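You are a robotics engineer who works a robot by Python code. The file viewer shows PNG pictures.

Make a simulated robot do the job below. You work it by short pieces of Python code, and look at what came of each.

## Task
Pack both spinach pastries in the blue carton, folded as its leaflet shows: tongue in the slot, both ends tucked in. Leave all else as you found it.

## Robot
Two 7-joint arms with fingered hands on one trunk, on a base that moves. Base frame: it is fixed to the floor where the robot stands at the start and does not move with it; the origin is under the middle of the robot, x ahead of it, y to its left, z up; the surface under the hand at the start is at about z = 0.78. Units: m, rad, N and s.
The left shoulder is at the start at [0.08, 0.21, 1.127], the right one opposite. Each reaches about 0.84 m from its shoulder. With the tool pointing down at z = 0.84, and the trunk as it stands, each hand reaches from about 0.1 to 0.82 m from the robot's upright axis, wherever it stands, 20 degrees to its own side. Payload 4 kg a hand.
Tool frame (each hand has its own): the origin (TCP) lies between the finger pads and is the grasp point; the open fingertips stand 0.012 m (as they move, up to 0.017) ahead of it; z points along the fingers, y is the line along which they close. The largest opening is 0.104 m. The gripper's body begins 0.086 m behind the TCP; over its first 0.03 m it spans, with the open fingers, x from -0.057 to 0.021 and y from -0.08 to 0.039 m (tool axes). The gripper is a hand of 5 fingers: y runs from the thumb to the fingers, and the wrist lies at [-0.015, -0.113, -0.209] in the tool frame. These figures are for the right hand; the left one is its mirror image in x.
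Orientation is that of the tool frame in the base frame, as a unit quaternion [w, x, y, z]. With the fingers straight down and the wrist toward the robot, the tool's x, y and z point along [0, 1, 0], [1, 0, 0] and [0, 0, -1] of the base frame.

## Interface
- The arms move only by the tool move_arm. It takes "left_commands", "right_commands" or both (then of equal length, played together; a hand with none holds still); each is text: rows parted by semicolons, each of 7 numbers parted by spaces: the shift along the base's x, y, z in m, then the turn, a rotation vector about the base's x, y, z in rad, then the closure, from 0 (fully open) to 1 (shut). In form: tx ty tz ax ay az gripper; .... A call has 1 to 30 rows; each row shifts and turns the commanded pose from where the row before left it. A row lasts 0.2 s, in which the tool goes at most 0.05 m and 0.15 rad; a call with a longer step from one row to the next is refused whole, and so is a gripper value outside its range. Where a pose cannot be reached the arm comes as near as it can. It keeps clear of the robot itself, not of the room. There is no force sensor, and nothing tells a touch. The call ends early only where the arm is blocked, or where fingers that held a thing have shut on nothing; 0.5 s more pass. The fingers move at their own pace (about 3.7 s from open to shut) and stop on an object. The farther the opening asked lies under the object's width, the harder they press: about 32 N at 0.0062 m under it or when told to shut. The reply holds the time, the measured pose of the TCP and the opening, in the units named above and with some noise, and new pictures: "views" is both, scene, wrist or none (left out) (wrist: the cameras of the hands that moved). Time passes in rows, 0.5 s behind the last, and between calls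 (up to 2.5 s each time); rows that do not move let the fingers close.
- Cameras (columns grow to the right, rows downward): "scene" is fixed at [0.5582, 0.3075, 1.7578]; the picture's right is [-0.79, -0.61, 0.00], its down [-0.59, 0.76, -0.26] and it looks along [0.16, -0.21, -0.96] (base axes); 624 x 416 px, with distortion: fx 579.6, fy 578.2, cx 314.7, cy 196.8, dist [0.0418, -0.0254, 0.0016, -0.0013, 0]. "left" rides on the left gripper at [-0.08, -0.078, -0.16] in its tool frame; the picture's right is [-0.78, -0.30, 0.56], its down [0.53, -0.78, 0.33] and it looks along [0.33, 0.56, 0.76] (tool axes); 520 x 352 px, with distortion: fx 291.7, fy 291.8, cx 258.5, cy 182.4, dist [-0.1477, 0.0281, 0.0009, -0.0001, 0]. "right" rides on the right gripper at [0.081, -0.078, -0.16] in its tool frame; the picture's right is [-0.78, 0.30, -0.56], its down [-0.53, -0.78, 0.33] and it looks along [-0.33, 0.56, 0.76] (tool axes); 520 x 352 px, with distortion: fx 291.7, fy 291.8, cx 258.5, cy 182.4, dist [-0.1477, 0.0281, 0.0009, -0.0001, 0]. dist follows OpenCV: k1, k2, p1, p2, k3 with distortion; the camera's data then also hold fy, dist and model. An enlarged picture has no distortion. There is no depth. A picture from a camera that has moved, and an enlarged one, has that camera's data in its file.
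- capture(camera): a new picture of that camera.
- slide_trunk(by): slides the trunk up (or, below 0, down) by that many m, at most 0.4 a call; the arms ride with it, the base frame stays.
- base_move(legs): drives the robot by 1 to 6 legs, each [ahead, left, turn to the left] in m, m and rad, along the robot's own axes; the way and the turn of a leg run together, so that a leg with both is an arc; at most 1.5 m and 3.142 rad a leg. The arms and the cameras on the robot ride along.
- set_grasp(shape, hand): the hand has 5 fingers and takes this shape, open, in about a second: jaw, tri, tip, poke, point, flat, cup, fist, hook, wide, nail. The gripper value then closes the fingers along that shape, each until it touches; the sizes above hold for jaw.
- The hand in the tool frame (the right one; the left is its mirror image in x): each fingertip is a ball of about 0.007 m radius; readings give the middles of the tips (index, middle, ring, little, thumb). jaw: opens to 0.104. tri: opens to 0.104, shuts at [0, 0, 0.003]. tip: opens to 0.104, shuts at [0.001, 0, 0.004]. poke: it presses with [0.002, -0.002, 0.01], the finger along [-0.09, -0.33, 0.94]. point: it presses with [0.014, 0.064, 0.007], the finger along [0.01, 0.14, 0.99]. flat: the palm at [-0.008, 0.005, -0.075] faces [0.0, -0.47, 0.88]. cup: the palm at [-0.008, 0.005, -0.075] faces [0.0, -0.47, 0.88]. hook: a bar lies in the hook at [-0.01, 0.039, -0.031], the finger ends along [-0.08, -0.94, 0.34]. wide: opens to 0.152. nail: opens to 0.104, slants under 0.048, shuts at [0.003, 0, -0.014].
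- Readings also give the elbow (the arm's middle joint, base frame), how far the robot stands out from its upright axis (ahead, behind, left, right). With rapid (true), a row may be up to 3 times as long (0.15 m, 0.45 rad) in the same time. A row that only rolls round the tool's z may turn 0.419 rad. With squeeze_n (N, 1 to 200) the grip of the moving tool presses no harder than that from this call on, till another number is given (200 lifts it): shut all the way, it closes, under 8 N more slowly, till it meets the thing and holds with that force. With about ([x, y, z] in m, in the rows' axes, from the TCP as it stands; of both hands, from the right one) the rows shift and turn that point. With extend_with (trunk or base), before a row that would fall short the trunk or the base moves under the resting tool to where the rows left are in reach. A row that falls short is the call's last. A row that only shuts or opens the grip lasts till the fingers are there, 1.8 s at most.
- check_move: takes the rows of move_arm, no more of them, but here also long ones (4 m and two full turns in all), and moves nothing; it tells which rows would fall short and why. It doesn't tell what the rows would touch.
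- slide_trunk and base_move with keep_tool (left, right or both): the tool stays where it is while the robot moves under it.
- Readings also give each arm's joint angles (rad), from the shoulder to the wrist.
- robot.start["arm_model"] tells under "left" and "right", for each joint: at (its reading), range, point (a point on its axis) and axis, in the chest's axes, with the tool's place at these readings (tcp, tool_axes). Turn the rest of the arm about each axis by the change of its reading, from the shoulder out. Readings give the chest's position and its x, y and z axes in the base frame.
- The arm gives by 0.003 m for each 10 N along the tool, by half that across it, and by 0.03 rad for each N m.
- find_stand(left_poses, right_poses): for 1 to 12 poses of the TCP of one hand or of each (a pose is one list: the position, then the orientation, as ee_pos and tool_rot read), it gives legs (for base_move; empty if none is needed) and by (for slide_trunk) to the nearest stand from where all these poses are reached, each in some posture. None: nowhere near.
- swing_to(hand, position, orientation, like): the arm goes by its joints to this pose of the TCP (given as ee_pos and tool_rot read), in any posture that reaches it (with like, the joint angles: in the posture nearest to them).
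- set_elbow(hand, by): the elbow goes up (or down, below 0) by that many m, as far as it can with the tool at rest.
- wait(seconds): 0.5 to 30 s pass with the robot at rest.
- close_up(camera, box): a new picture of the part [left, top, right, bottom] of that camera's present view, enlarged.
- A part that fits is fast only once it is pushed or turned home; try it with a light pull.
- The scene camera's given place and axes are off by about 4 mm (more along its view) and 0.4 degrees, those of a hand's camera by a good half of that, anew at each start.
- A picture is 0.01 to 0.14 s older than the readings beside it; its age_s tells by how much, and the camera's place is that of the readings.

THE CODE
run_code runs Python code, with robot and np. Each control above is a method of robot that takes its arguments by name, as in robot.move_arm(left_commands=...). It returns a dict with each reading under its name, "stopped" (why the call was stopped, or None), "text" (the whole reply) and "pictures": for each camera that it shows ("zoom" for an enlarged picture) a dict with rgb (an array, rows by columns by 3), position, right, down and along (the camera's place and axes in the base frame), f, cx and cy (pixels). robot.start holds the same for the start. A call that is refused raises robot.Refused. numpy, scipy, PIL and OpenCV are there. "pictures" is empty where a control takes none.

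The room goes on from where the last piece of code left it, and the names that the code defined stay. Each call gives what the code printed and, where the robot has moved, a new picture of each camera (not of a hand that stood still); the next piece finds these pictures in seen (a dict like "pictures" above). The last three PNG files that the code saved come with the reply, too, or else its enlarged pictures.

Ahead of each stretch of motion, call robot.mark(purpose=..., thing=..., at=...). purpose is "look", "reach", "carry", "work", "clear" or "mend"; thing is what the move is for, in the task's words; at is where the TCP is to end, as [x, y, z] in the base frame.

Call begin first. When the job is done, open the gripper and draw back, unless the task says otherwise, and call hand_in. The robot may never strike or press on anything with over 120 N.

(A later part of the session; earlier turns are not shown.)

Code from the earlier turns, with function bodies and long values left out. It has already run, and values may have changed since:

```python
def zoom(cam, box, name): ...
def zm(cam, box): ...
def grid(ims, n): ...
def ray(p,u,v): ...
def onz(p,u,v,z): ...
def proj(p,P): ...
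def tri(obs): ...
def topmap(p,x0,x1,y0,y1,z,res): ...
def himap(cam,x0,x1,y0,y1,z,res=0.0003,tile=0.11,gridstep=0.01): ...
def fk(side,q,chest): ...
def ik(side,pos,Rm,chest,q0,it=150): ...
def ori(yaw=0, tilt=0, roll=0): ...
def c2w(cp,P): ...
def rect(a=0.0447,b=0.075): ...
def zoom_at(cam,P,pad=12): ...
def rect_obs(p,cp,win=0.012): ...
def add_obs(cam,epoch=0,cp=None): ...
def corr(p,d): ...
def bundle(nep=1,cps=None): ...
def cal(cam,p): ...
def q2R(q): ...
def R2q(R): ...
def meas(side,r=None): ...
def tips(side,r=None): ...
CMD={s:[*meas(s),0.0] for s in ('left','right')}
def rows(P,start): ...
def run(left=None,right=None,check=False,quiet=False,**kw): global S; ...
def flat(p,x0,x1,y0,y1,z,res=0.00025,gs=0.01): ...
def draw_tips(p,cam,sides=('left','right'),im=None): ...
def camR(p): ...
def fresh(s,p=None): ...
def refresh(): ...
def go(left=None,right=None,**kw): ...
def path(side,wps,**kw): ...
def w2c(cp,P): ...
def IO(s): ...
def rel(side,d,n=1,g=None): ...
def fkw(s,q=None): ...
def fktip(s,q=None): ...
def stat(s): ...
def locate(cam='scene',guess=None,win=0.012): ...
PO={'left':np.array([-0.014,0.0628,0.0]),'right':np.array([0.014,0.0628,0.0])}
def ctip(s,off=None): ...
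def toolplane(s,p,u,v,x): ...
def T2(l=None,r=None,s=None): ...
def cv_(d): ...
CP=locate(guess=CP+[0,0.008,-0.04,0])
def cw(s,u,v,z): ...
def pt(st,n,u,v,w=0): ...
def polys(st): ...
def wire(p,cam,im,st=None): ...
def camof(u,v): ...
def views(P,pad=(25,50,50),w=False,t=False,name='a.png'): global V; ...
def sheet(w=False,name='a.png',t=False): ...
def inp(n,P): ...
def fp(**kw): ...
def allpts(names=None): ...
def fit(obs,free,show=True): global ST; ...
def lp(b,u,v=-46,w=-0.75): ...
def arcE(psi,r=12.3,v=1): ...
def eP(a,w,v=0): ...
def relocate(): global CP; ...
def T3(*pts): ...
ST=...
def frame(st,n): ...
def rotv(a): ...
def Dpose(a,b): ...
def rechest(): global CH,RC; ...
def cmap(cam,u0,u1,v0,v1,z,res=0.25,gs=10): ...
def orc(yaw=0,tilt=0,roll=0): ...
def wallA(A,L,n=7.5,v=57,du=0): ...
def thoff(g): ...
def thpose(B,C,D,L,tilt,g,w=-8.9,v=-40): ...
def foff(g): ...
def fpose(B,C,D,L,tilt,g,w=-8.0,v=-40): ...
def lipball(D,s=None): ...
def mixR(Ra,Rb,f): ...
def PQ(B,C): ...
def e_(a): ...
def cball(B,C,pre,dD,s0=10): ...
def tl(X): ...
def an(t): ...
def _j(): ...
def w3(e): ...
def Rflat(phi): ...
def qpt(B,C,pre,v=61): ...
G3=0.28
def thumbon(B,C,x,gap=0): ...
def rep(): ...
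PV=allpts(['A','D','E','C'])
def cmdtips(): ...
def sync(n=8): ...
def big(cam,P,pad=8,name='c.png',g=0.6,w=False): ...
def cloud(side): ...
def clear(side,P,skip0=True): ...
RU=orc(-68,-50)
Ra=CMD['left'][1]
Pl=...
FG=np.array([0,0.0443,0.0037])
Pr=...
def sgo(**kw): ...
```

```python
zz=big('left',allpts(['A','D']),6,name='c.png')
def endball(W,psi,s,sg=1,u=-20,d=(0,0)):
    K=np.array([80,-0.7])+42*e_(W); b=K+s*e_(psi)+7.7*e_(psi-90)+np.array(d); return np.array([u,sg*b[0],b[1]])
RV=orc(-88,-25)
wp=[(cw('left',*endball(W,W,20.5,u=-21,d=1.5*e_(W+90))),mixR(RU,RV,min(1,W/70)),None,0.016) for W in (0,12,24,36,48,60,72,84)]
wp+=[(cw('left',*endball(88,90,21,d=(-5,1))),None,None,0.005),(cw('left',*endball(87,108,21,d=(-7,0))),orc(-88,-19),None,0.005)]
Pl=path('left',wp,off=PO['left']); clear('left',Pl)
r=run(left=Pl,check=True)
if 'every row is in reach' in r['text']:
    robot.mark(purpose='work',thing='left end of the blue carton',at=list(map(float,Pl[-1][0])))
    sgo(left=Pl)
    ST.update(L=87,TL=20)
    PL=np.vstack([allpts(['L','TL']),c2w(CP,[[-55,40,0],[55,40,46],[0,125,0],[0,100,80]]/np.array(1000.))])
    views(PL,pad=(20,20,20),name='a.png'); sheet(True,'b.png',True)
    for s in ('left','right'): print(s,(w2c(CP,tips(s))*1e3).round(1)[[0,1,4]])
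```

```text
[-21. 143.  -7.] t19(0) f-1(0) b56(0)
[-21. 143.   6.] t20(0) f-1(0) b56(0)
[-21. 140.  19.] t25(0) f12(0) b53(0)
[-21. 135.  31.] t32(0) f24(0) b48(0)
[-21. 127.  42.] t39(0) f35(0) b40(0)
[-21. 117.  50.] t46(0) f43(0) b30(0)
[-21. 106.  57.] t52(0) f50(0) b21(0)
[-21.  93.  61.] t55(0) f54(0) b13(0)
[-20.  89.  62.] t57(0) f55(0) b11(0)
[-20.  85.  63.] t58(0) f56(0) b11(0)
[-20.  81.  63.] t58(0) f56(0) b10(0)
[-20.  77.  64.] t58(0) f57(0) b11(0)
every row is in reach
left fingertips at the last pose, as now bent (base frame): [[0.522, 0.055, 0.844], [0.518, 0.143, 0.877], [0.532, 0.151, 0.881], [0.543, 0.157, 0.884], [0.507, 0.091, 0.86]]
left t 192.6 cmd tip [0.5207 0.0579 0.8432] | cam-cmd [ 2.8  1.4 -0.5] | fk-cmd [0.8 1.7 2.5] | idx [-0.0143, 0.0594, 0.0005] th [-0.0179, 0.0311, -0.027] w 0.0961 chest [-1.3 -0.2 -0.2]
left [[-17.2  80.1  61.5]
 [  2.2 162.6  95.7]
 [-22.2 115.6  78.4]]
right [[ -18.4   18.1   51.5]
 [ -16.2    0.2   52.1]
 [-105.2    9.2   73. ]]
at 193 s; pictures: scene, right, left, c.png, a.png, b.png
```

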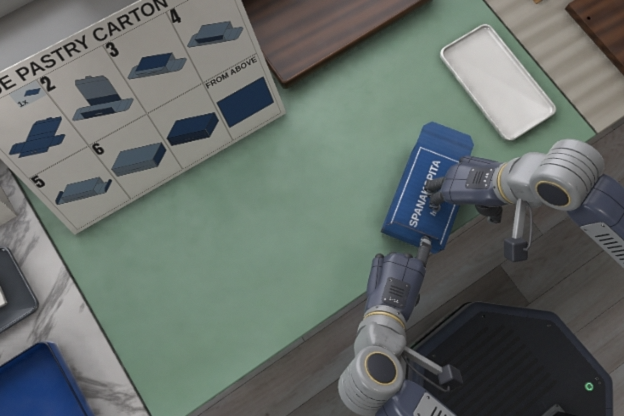

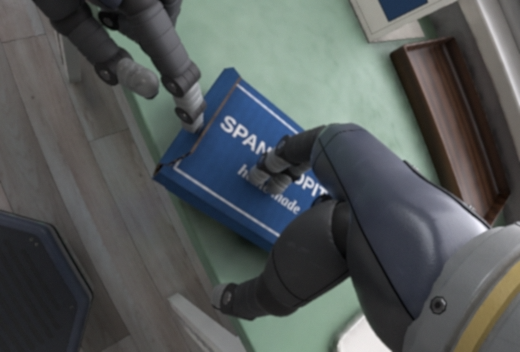

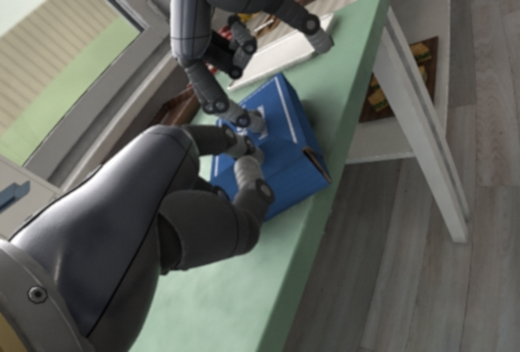

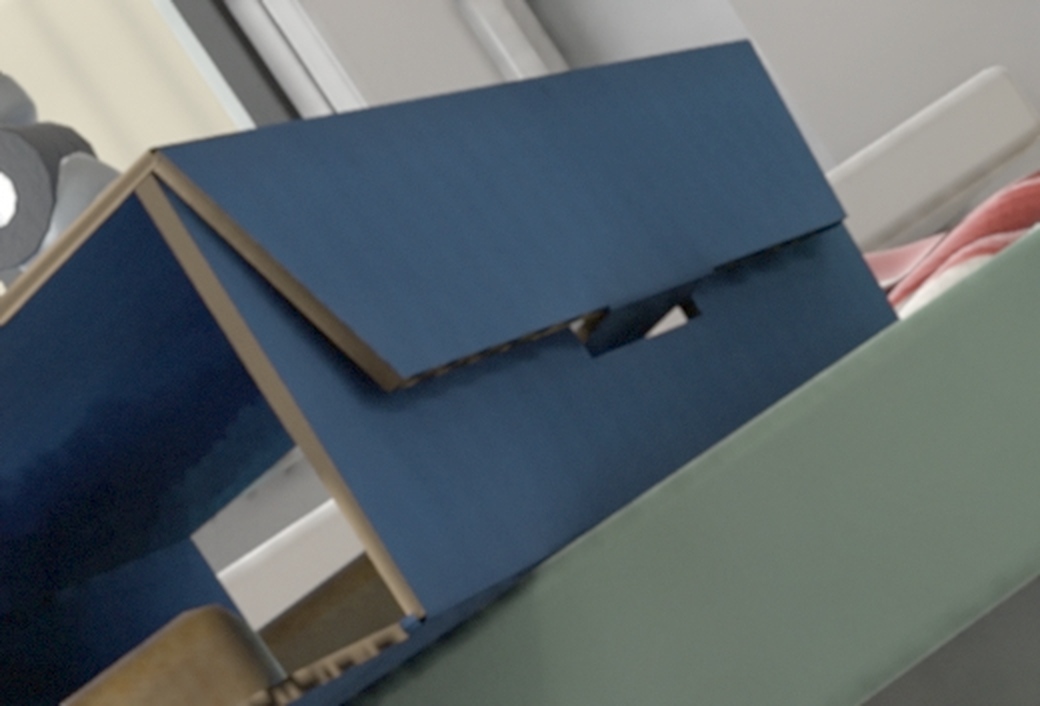

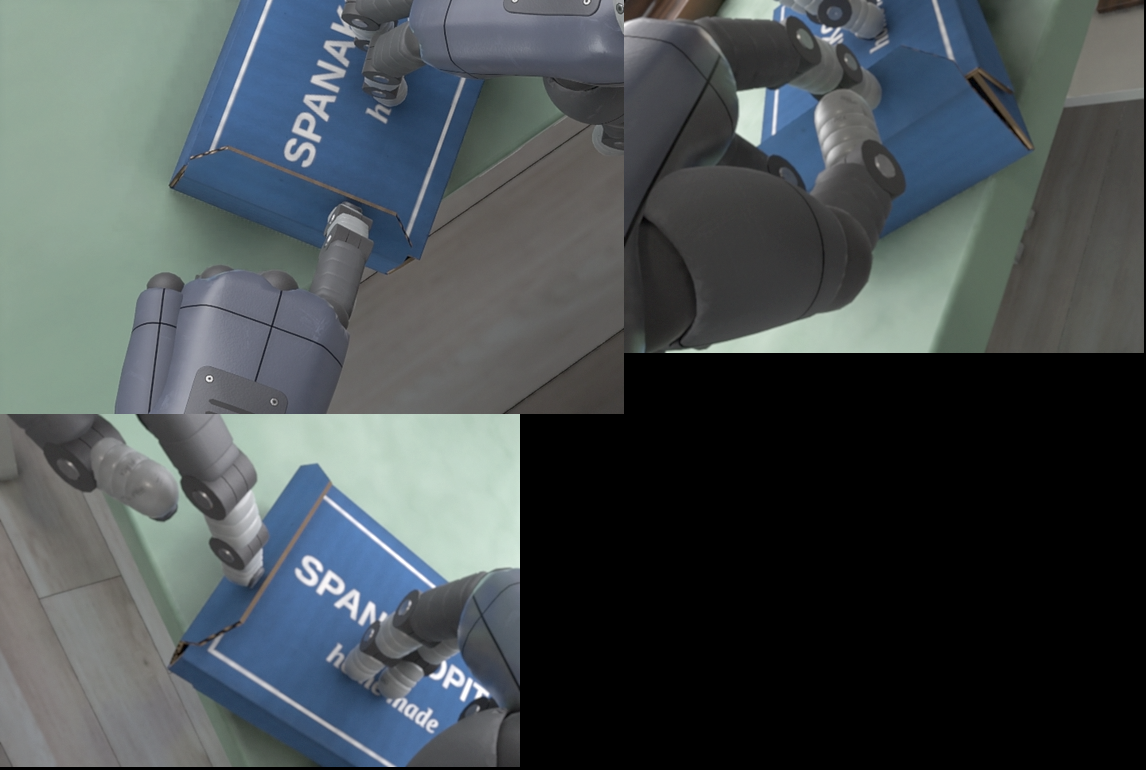

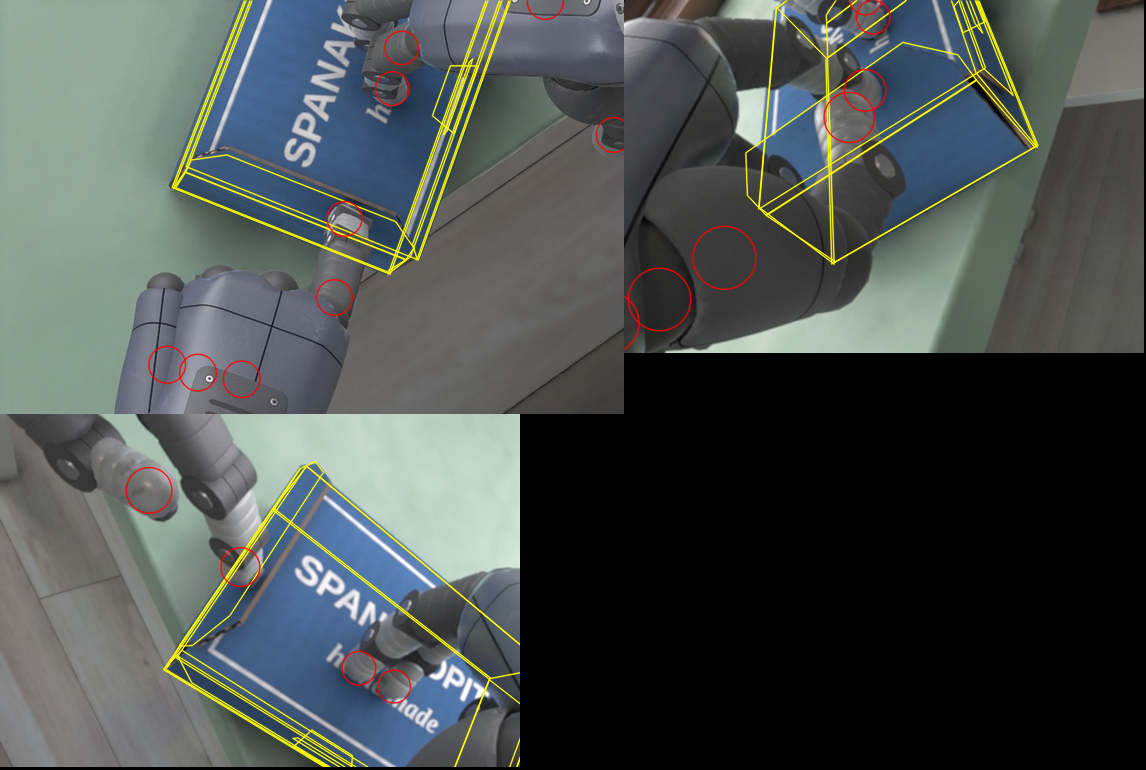

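```python
fit([('TL',36.3,147,-0.7,226,149),('TL',-36.3,147,-0.7,397,214),('TL',48.5,133,-0.7,190,156),('base',50,80,-0.7,171,187),('C',198.3,80,-1.4,420,259),
     ('TL',36.3,147,-0.7,329,484),('TL',-36.3,147,-0.7,240,623),('C',198.3,80,-1.4,189,646),('base',-50,80,-1.4,169,665),
     ('TL',-36.3,147,-1.4,898,47),('TL',-48.5,133,-1.4,947,56),('C',198.3,80,-1.4,977,69),('base',-50,80,-1.4,1032,149)],['x','y','yaw','L','TL'],show=False)
print(inp('TL',tips('left')[:1]), w2c(CP,ctip('left'))*1e3)
wp=[(cw('left',*endball(W,psi,s,d=d)),orc(-88,t),None,0.004) for W,psi,s,d,t in ((86,130,18.5,(-3.5,-1.5),-11),(83,142,17.5,(-2.5,-2.5),-4),(77,152,16.5,(-1,-3),3))]
Pl=path('left',wp,off=PO['left']); clear('left',Pl)
r=run(left=Pl,check=True)
if 'every row is in reach' in r['text']:
    robot.mark(purpose='work',thing='left tuck of the blue carton',at=list(map(float,Pl[-1][0])))
    sgo(left=Pl)
    ST.update(L=77,TL=75)
    views(PL,pad=(20,20,20),name='a.png'); sheet(True,'b.png',True)
    for s in ('left','right'): print(s,(w2c(CP,tips(s))*1e3).round(1)[[0,1,4]])
```

```text
x=0.5621(0.00055)  y=-0.01317(0.00045)  yaw=15.65(0.36)  L=84.58(1.2)  TL=38.39(3.8) | res mm [1.2 0.5 1.1 0.1 0.9 1.2 1.5 2.9 0.1 0.8 1.6 0.9 0.2] cam [ 1.9 -0.6 -0.1  0.9  2.1  1.3 -0.4  1.6 -5.2 -0.3 -1.2 -1.1]
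[[-17.6 141.2  -8.6]] [[-20.2407  76.5767  63.5941]]
[-20.  75.  61.] t56(0) f54(0) b8(0)
[-20.  74.  59.] t53(0) f52(0) b6(0)
[-20.  74.  55.] t50(0) f48(0) b2(0)
[-20.  76.  54.] t48(0) f47(0) b1(0)
[-20.  78.  52.] t46(0) f45(0) b-1(0)
every row is in reach
left fingertips at the last pose, as now bent (base frame): [[0.521, 0.06, 0.832], [0.524, 0.127, 0.895], [0.538, 0.133, 0.9], [0.55, 0.138, 0.904], [0.509, 0.084, 0.861]]
left t 194.1 cmd tip [0.5222 0.0539 0.8344] | cam-cmd [ 1.4 -0.8  7.6] | fk-cmd [ 0.6 -0.2  9.3] | idx [-0.0145, 0.0653, -0.0016] th [-0.0179, 0.0311, -0.027] w 0.0 chest [-1.7 -0.1 -0.2]
left [[-19.1  74.3  60.8]
 [  1.1 145.5 119.5]
 [-23.7 107.6  87.2]]
right [[ -19.6   18.9   52.3]
 [ -19.6    1.2   52. ]
 [-107.4   10.2   73.5]]
at 194 s; pictures: scene, right, left, a.png, b.png
```

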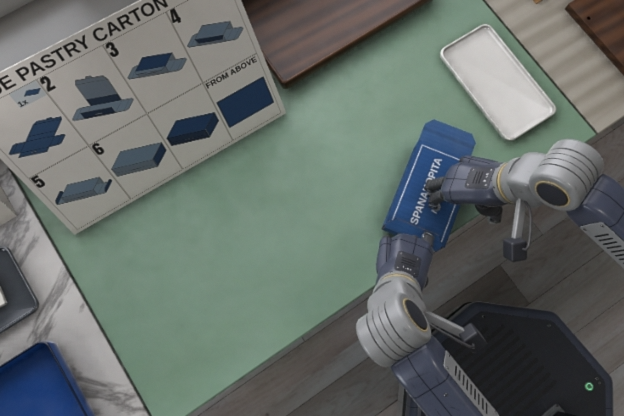

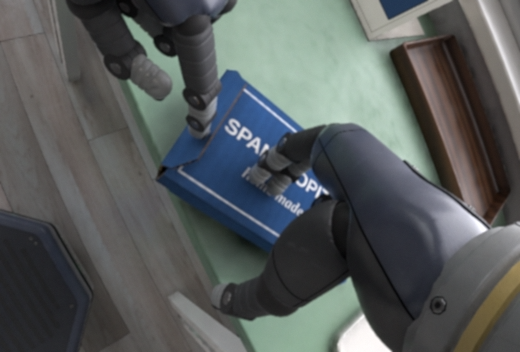

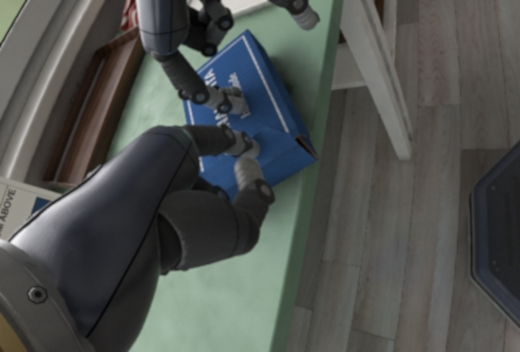

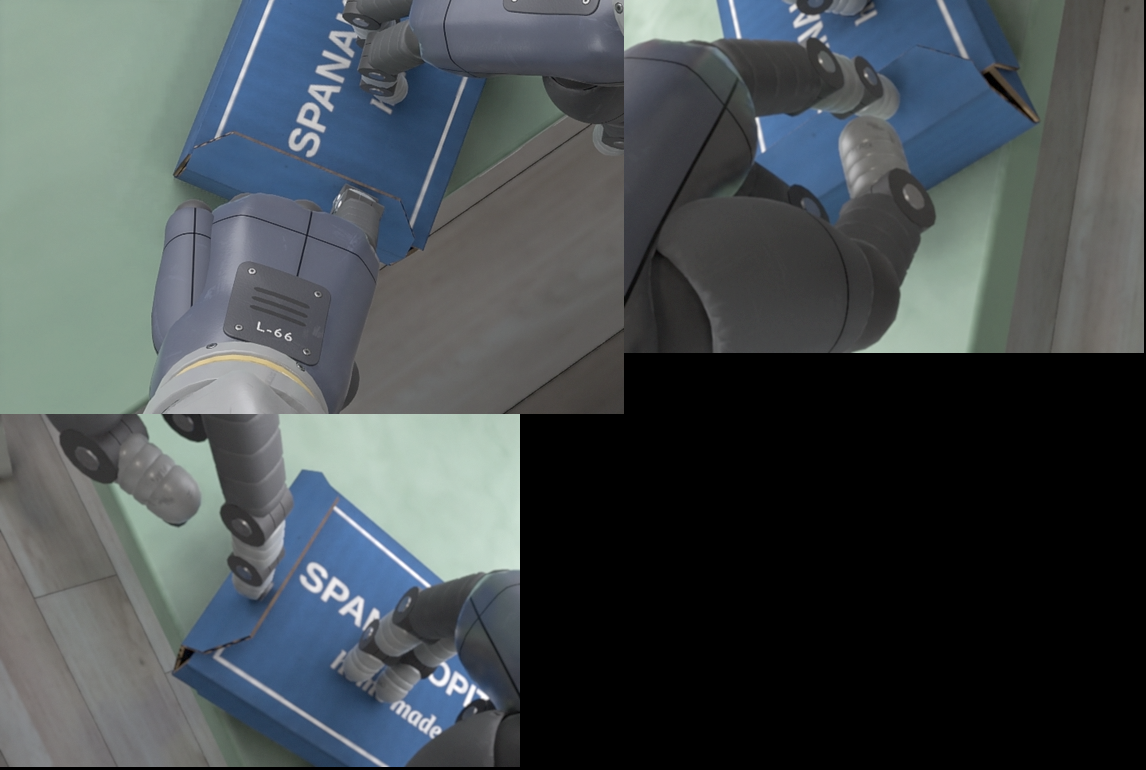

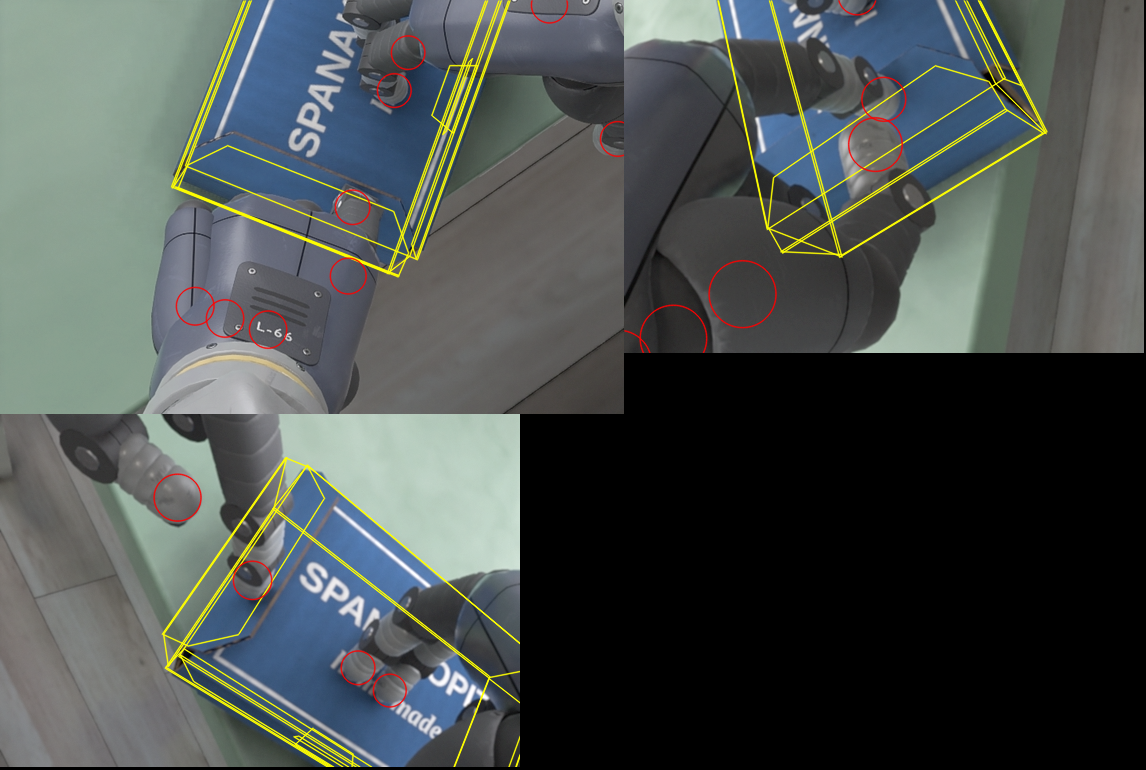

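```python
ST.update(L=84,TL=50)
fit([('TL',36.3,147,-0.7,231,133),('TL',-36.3,147,-0.7,403,200),('TL',48.5,133,-0.7,192,148),('base',50,80,-0.7,175,176),('C',198.3,80,-1.4,424,250),('L',-48.5,122,-1.4,408,256),
     ('TL',36.3,147,-0.7,337,496),('TL',-36.3,147,-0.7,251,636),('C',198.3,80,-1.4,194,651),('base',-50,80,-1.4,173,672),('L',-48.5,122,-1.4,180,645),('L',48.5,122,-1.4,303,469),('C',95.9,80,-1.4,320,472),
     ('TL',-36.3,147,-1.4,916,46),('TL',-48.5,133,-1.4,969,61),('L',-48.5,122,-1.4,983,73),('C',198.3,80,-1.4,997,63),('base',-50,80,-1.4,1039,121)],['x','y','yaw','L','TL'],show=True)
print(inp('TL',tips('left')[:1]), w2c(CP,ctip('left'))*1e3, w2c(CP,tips('left')[0])*1e3, inp('TL',[pt(ST,'C',150,80,-1.4)]))
zz=big('right',c2w(CP,np.array([[-55,60,30],[-55,100,30],[-20,60,75],[-20,100,75]])/1e3),6)
```

```text
x=0.5628(0.00045)  y=-0.01777(0.00039)  yaw=15.4(0.28)  L=84.14(0.56)  TL=45.74(1.9) | res mm [1.2 0.8 1.3 0.4 1.  1.  1.3 1.5 3.6 0.3 1.4 0.3 1.4 1.5 1.6 4.4 1.3 0.5] cam [ 1.2  1.1 -0.8 -0.8  1.5  1.   0.5  1.1 -2.1  1.3  0.3 -5.4]
[[-18.9 140.6  -9.1]] [[-19.6656  82.5139  51.7685]] [[-18.895   78.7942  60.7972]] [[ -4.9 127.6   0.2]]
at 194 s; pictures: b.png, c.png
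```

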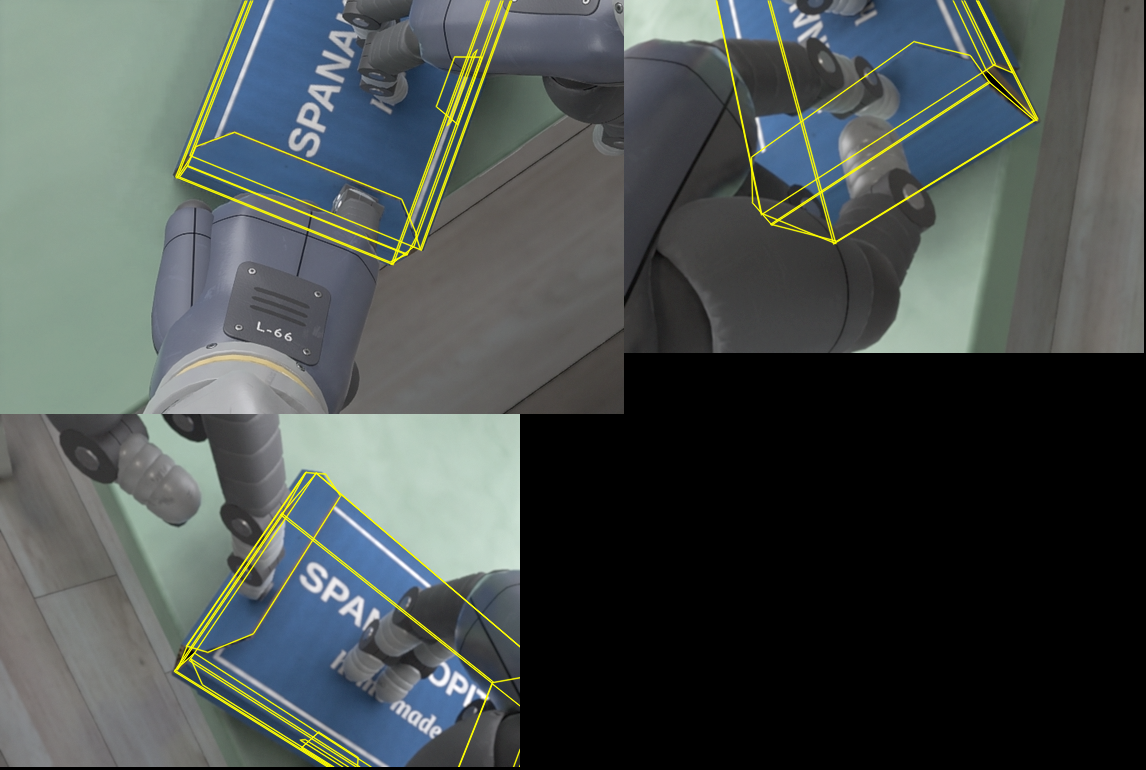

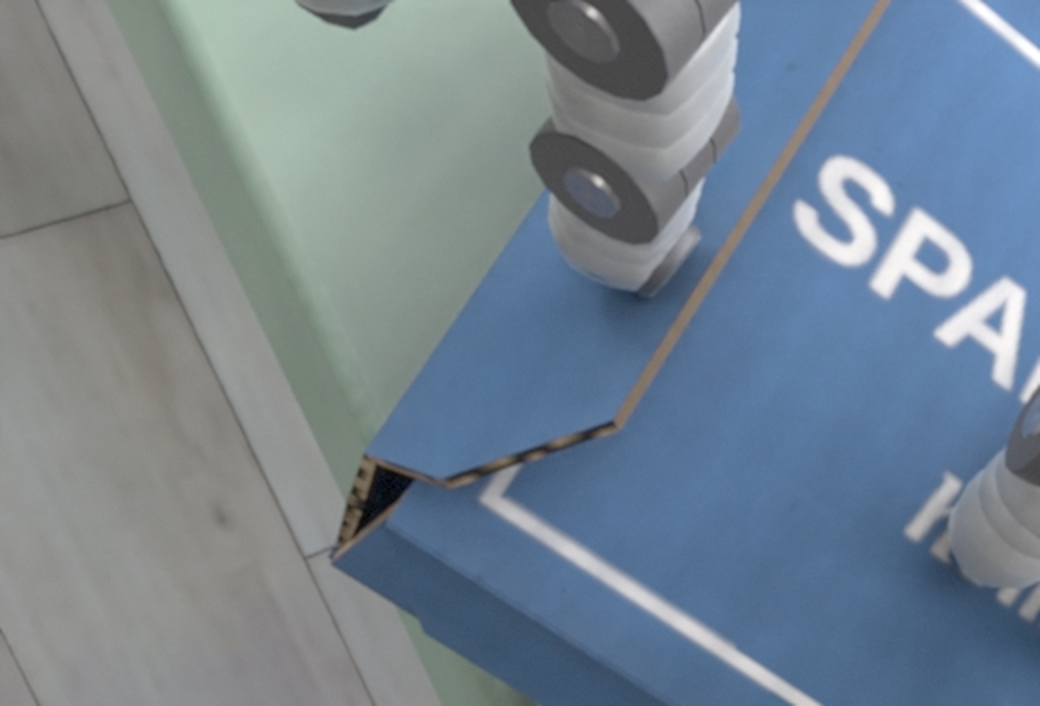

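```python
Pl=path('left',[(cw('left',-20,v,z),None,None,0.006) for v,z in ((81,59),(78.5,64),(75.5,67.3),(72.5,69))],off=PO['left'])
robot.mark(purpose='work',thing='left tuck of the blue carton',at=list(map(float,Pl[-1][0])))
sgo(left=Pl)
ST.update(L=85,TL=35)
views(PL,pad=(20,20,20),name='a.png'); sheet(True,'b.png',True)
for s in ('left','right'): print(s,(w2c(CP,tips(s))*1e3).round(1)[[0,1,4]])
zz=big('right',c2w(CP,np.array([[-55,60,30],[-55,100,30],[-20,60,75],[-20,100,75]])/1e3),6)
```

```text
left t 196.0 cmd tip [0.525  0.0472 0.8505] | cam-cmd [ 1.5  0.3 -1.1] | fk-cmd [0.4 0.9 1.2] | idx [-0.0133, 0.0631, -0.0003] th [-0.0179, 0.0311, -0.027] w 0.0 chest [-0.8  1.   0.4]
left [[-17.6  72.5  68.2]
 [  1.3 139.9 130. ]
 [-23.4 102.8  96.7]]
right [[ -17.6   23.7   51.3]
 [ -18.5    5.3   52.8]
 [-105.3   13.9   73.5]]
at 196 s; pictures: scene, left, a.png, b.png, c.png
```

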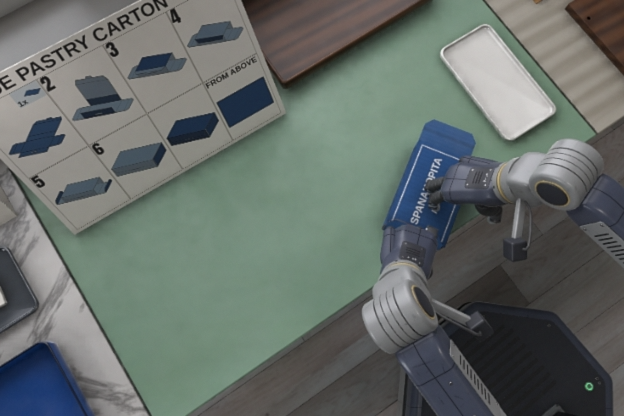

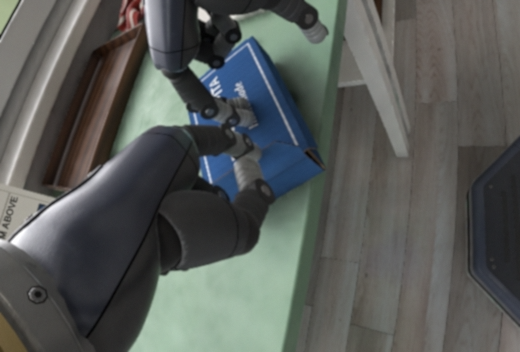

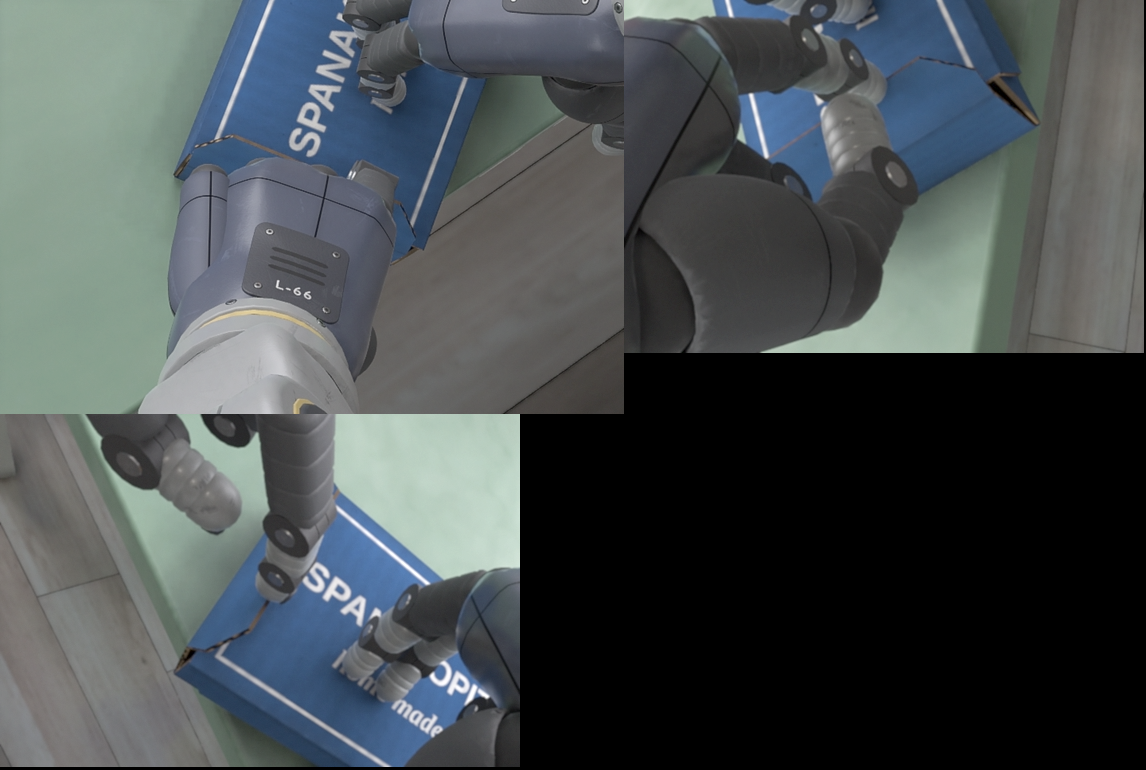

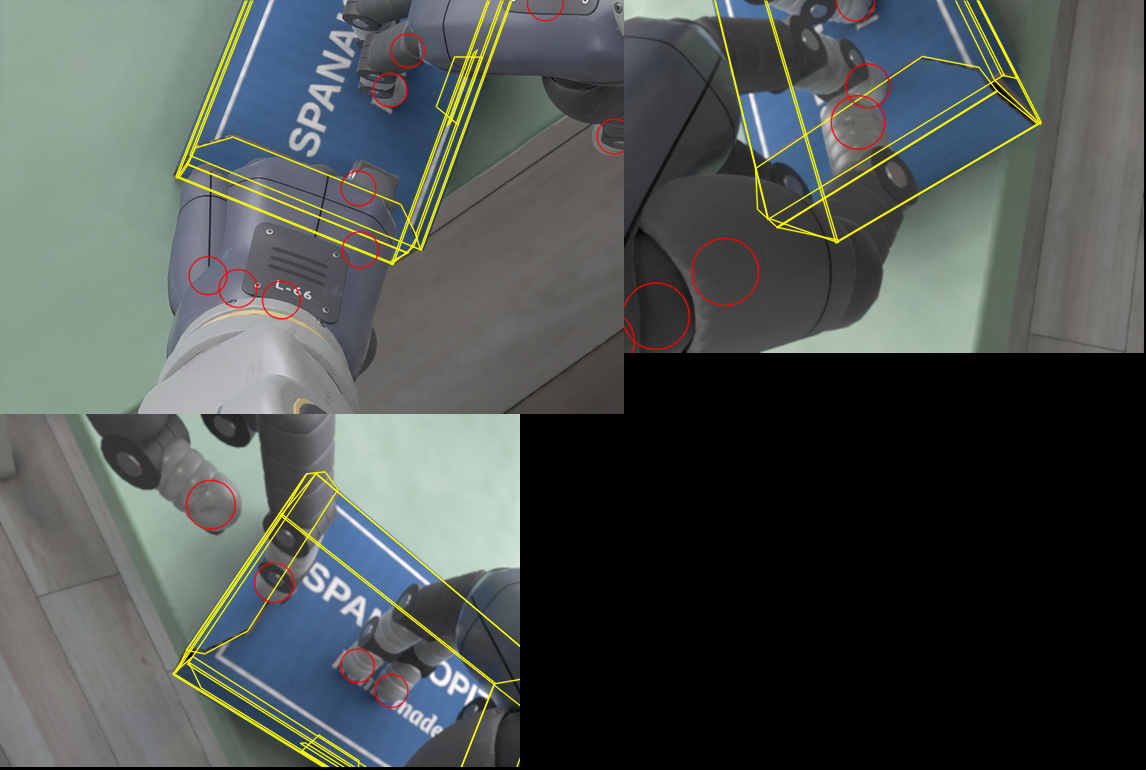

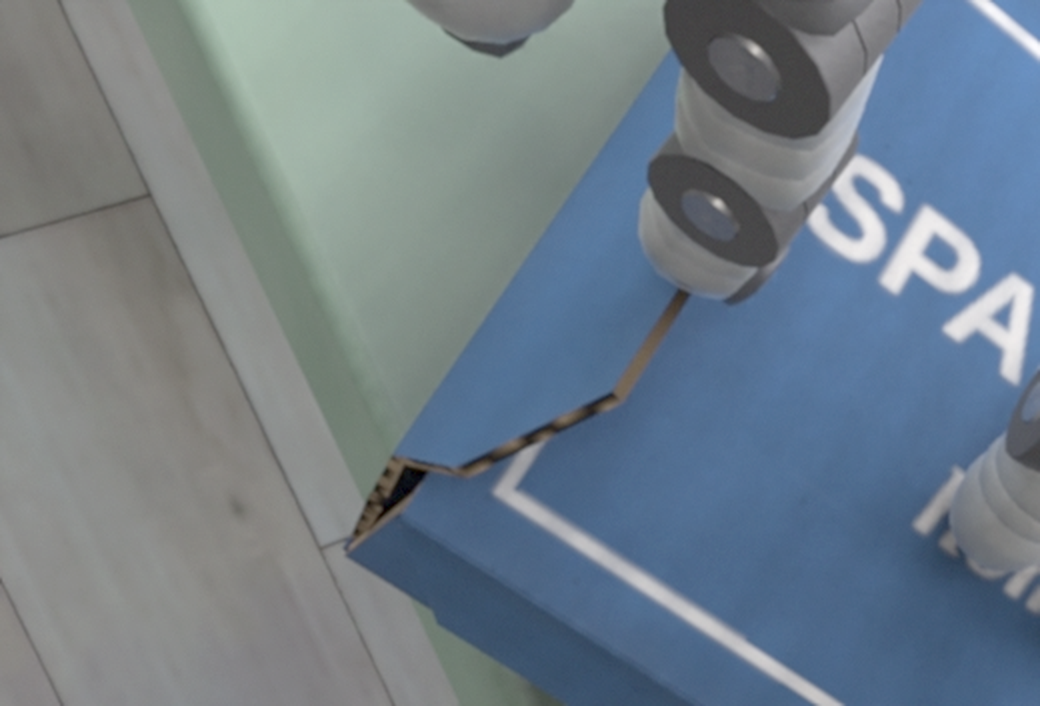

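```python
def tipof(W,T): return np.array([80,-0.7])+42*e_(W)+25*e_(W+T)
Wp=[tipof(W,T)+[2.3,6.9]+np.array(d) for W,T,d in ((82,45,(1.2,-3.5)),(78,56,(1.8,-3.4)),(70,70,(1.8,-3.1)),(60,84,(1.7,-3)),(51,99,(1.7,-3)))]
print(np.array(Wp).round(1))
Pl=path('left',[(cw('left',-20,v,z),None,None,0.004) for v,z in Wp],off=PO['left'])
robot.mark(purpose='work',thing='left tuck of the blue carton',at=list(map(float,Pl[-1][0])))
sgo(left=Pl)
ST.update(L=51,TL=99)
views(PL,pad=(20,20,20),name='a.png'); sheet(True,'b.png',True)
for s in ('left','right'): print(s,(w2c(CP,tips(s))*1e3).round(1)[[0,1,4]])
zz=big('right',c2w(CP,np.array([[-55,60,20],[-55,115,10],[-20,60,65],[-20,115,65]])/1e3),6)
```

```text
[[74.3 64.3]
 [75.5 61.9]
 [79.3 58.6]
 [84.8 54.3]
 [88.8 48.3]]
left t 198.3 cmd tip [0.5198 0.0642 0.8297] | cam-cmd [ 2.3  0.4 -0.1] | fk-cmd [-0.7  0.6  1.7] | idx [-0.0137, 0.0616, -0.0001] th [-0.0179, 0.0311, -0.027] w 0.0 chest [-0.7  1.4  0.4]
left [[-17.3  90.3  48.4]
 [  1.6 156.3 110.3]
 [-22.8 119.1  77. ]]
right [[ -18.    23.8   52.3]
 [ -17.4    7.1   52.7]
 [-105.    14.8   74. ]]
at 198 s; pictures: scene, left, a.png, b.png, c.png
```

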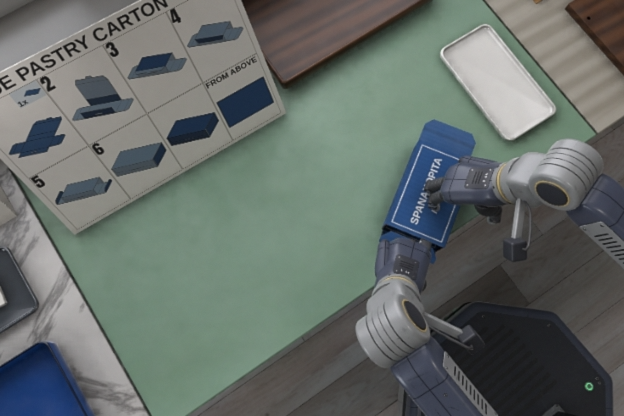

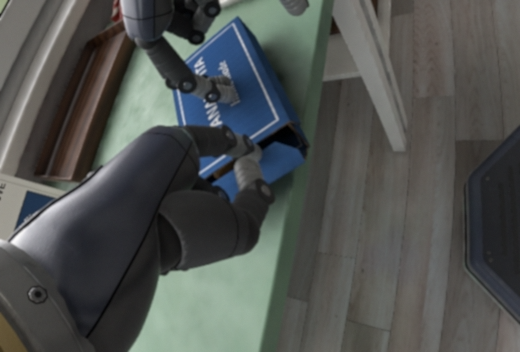

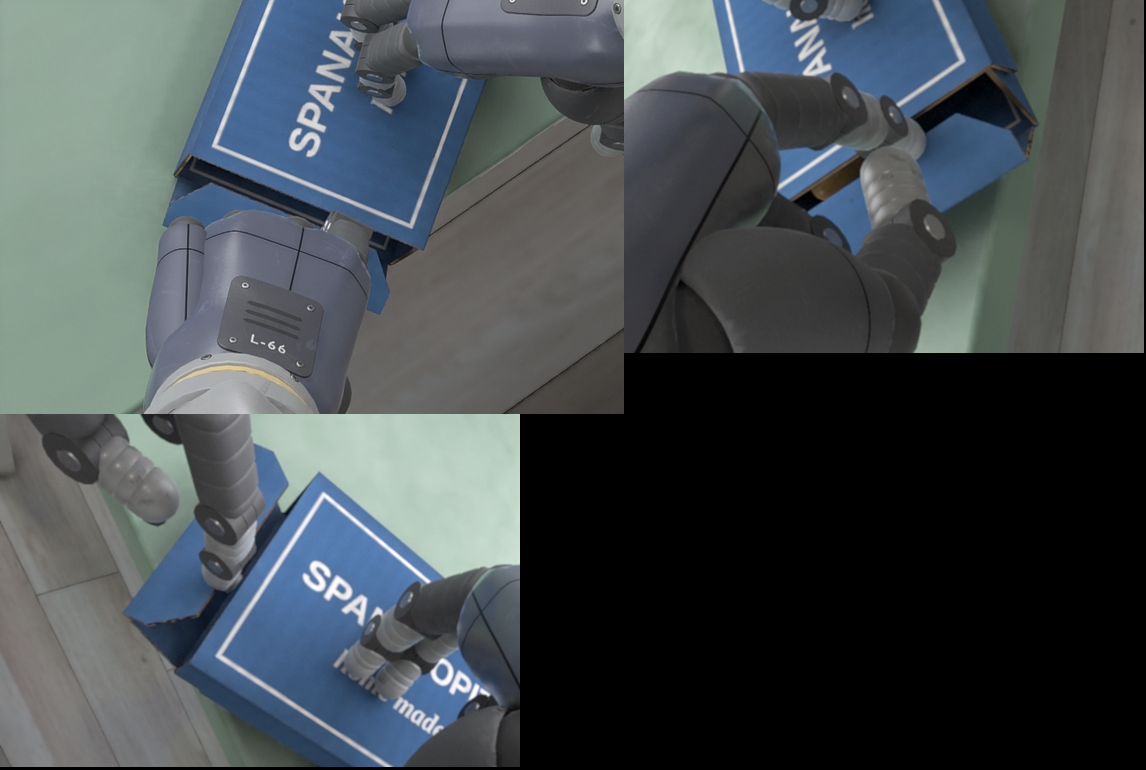

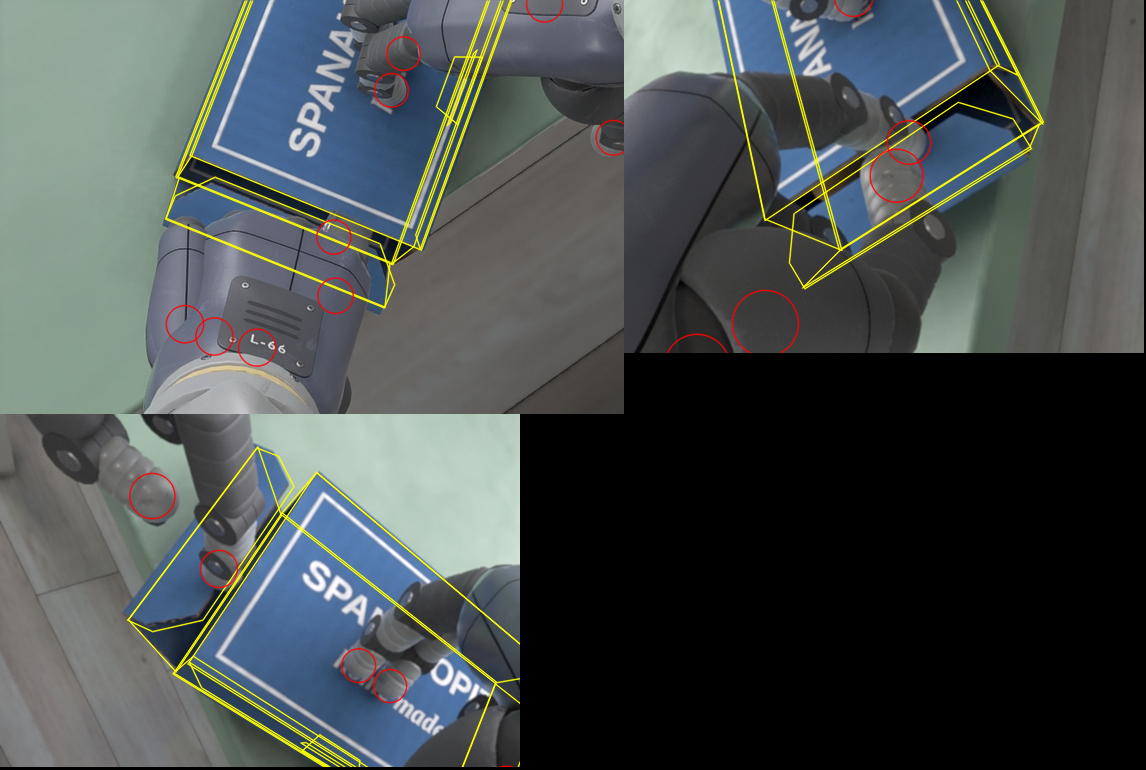

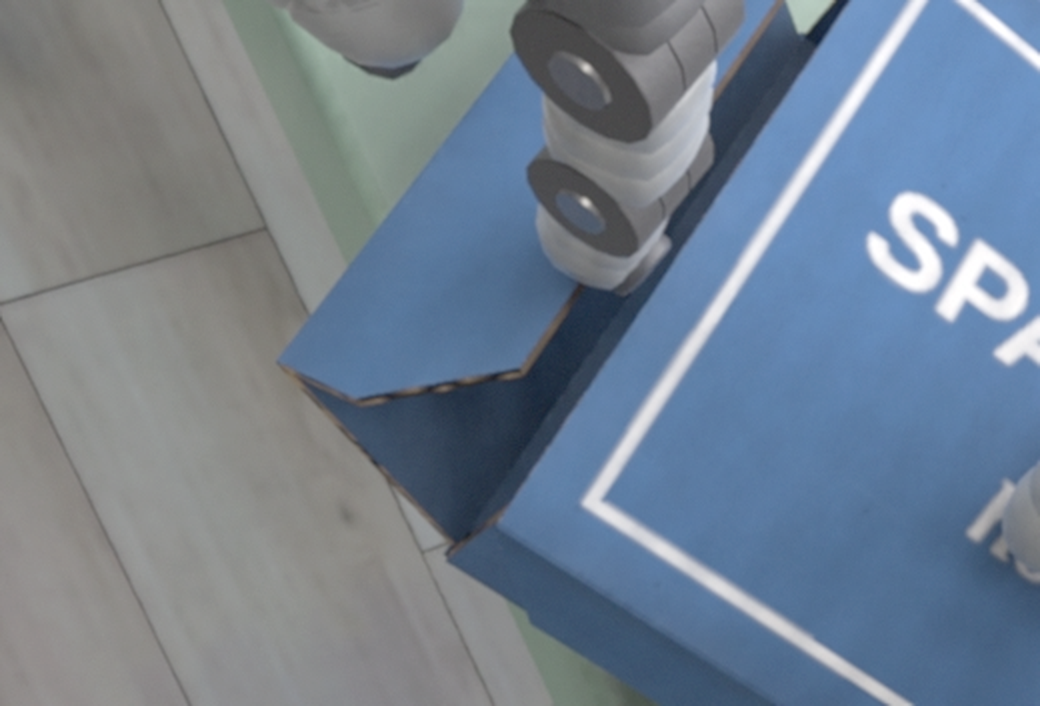

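```python
fit([('TL',36.3,147,-0.7,210,184),('L',48.5,122,-1.4,162,222),('base',50,80,-0.7,175,176),('C',198.3,80,-1.4,424,250),('L',-48.5,122,-1.4,381,314),('TL',-48.5,133,-1.4,390,292),
     ('TL',36.3,147,-0.7,289,484),('TL',-36.3,147,-0.7,197,617),('C',198.3,80,-1.4,191,657),('base',-50,80,-1.4,176,670),('L',-48.5,122,-1.4,123,613),('C',95.9,80,-1.4,319,472),
     ('TL',-36.3,147,-1.4,956,113),('TL',-48.5,133,-1.4,1009,129),('L',-48.5,122,-1.4,1025,156),('C',198.3,80,-1.4,992,65),('base',-50,80,-1.4,1037,124)],['x','y','yaw','L','TL'],show=False)
W0,T0=43,ST['TL']/2
seq=[(43,T0),(50,57),(56,65),(57,78),(54,94),(51,107)]
Wp=[endball(W,W+T,20.5-7*np.radians(W+T-W0-T0),d=(0.4*k/5,-1.5*k/5))[1:] for k,(W,T) in enumerate(seq)]
print(np.array(Wp).round(1))
Pl=path('left',[(cw('left',-20,v,z),None,None,0.013) for v,z in ((96,55),(106,63),(116,63),(122,54))]+[(cw('left',-20,*(Wp[0]+[2,0])),None,None,0.008)]+[(cw('left',-20,v,z),None,None,0.006) for v,z in Wp[1:]],off=PO['left'])
robot.mark(purpose='work',thing='left tuck of the blue carton',at=list(map(float,Pl[-1][0])))
sgo(left=Pl)
ST.update(L=51,TL=107)
views(PL,pad=(20,20,20),name='a.png'); sheet(True,'b.png',True)
for s in ('left','right'): print(s,(w2c(CP,tips(s))*1e3).round(1)[[0,1,4]])
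zz=big('right',c2w(CP,np.array([[-55,60,20],[-55,115,10],[-20,60,65],[-20,115,65]])/1e3),6)
```

```text
x=0.5624(0.0005)  y=-0.01809(0.0004)  yaw=14.99(0.27)  L=46.98(0.55)  TL=103.5(2.2) | res mm [1.3 1.2 0.3 1.1 0.7 0.5 0.3 1.1 1.  0.8 0.1 0.5 0.8 0.3 1.6 0.8 0.3] cam [ 1.6 -0.  -1.6  0.1  2.6 -0.1  0.2  1.  -2.7 -0.5 -1.3 -0.1]
[[116.7  49. ]
 [108.9  51.6]
 [101.3  52.3]
 [ 97.5  50.1]
 [ 97.2  46. ]
 [ 97.9  42.4]]
left t 201.2 cmd tip [0.5178 0.0707 0.8235] | cam-cmd [ 1.6 -0.5  3.4] | fk-cmd [0.6 0.  4. ] | idx [-0.0143, 0.0638, 0.0] th [-0.0179, 0.0311, -0.027] w 0.0 chest [-1.2  0.   0.5]
left [[-18.7  96.4  45.7]
 [  0.4 165.6 106.8]
 [-23.9 127.8  74. ]]
right [[ -17.6   25.1   52.4]
 [ -17.1    6.4   52.7]
 [-105.1   14.5   73.8]]
at 201 s; pictures: scene, left, a.png, b.png, c.png
```

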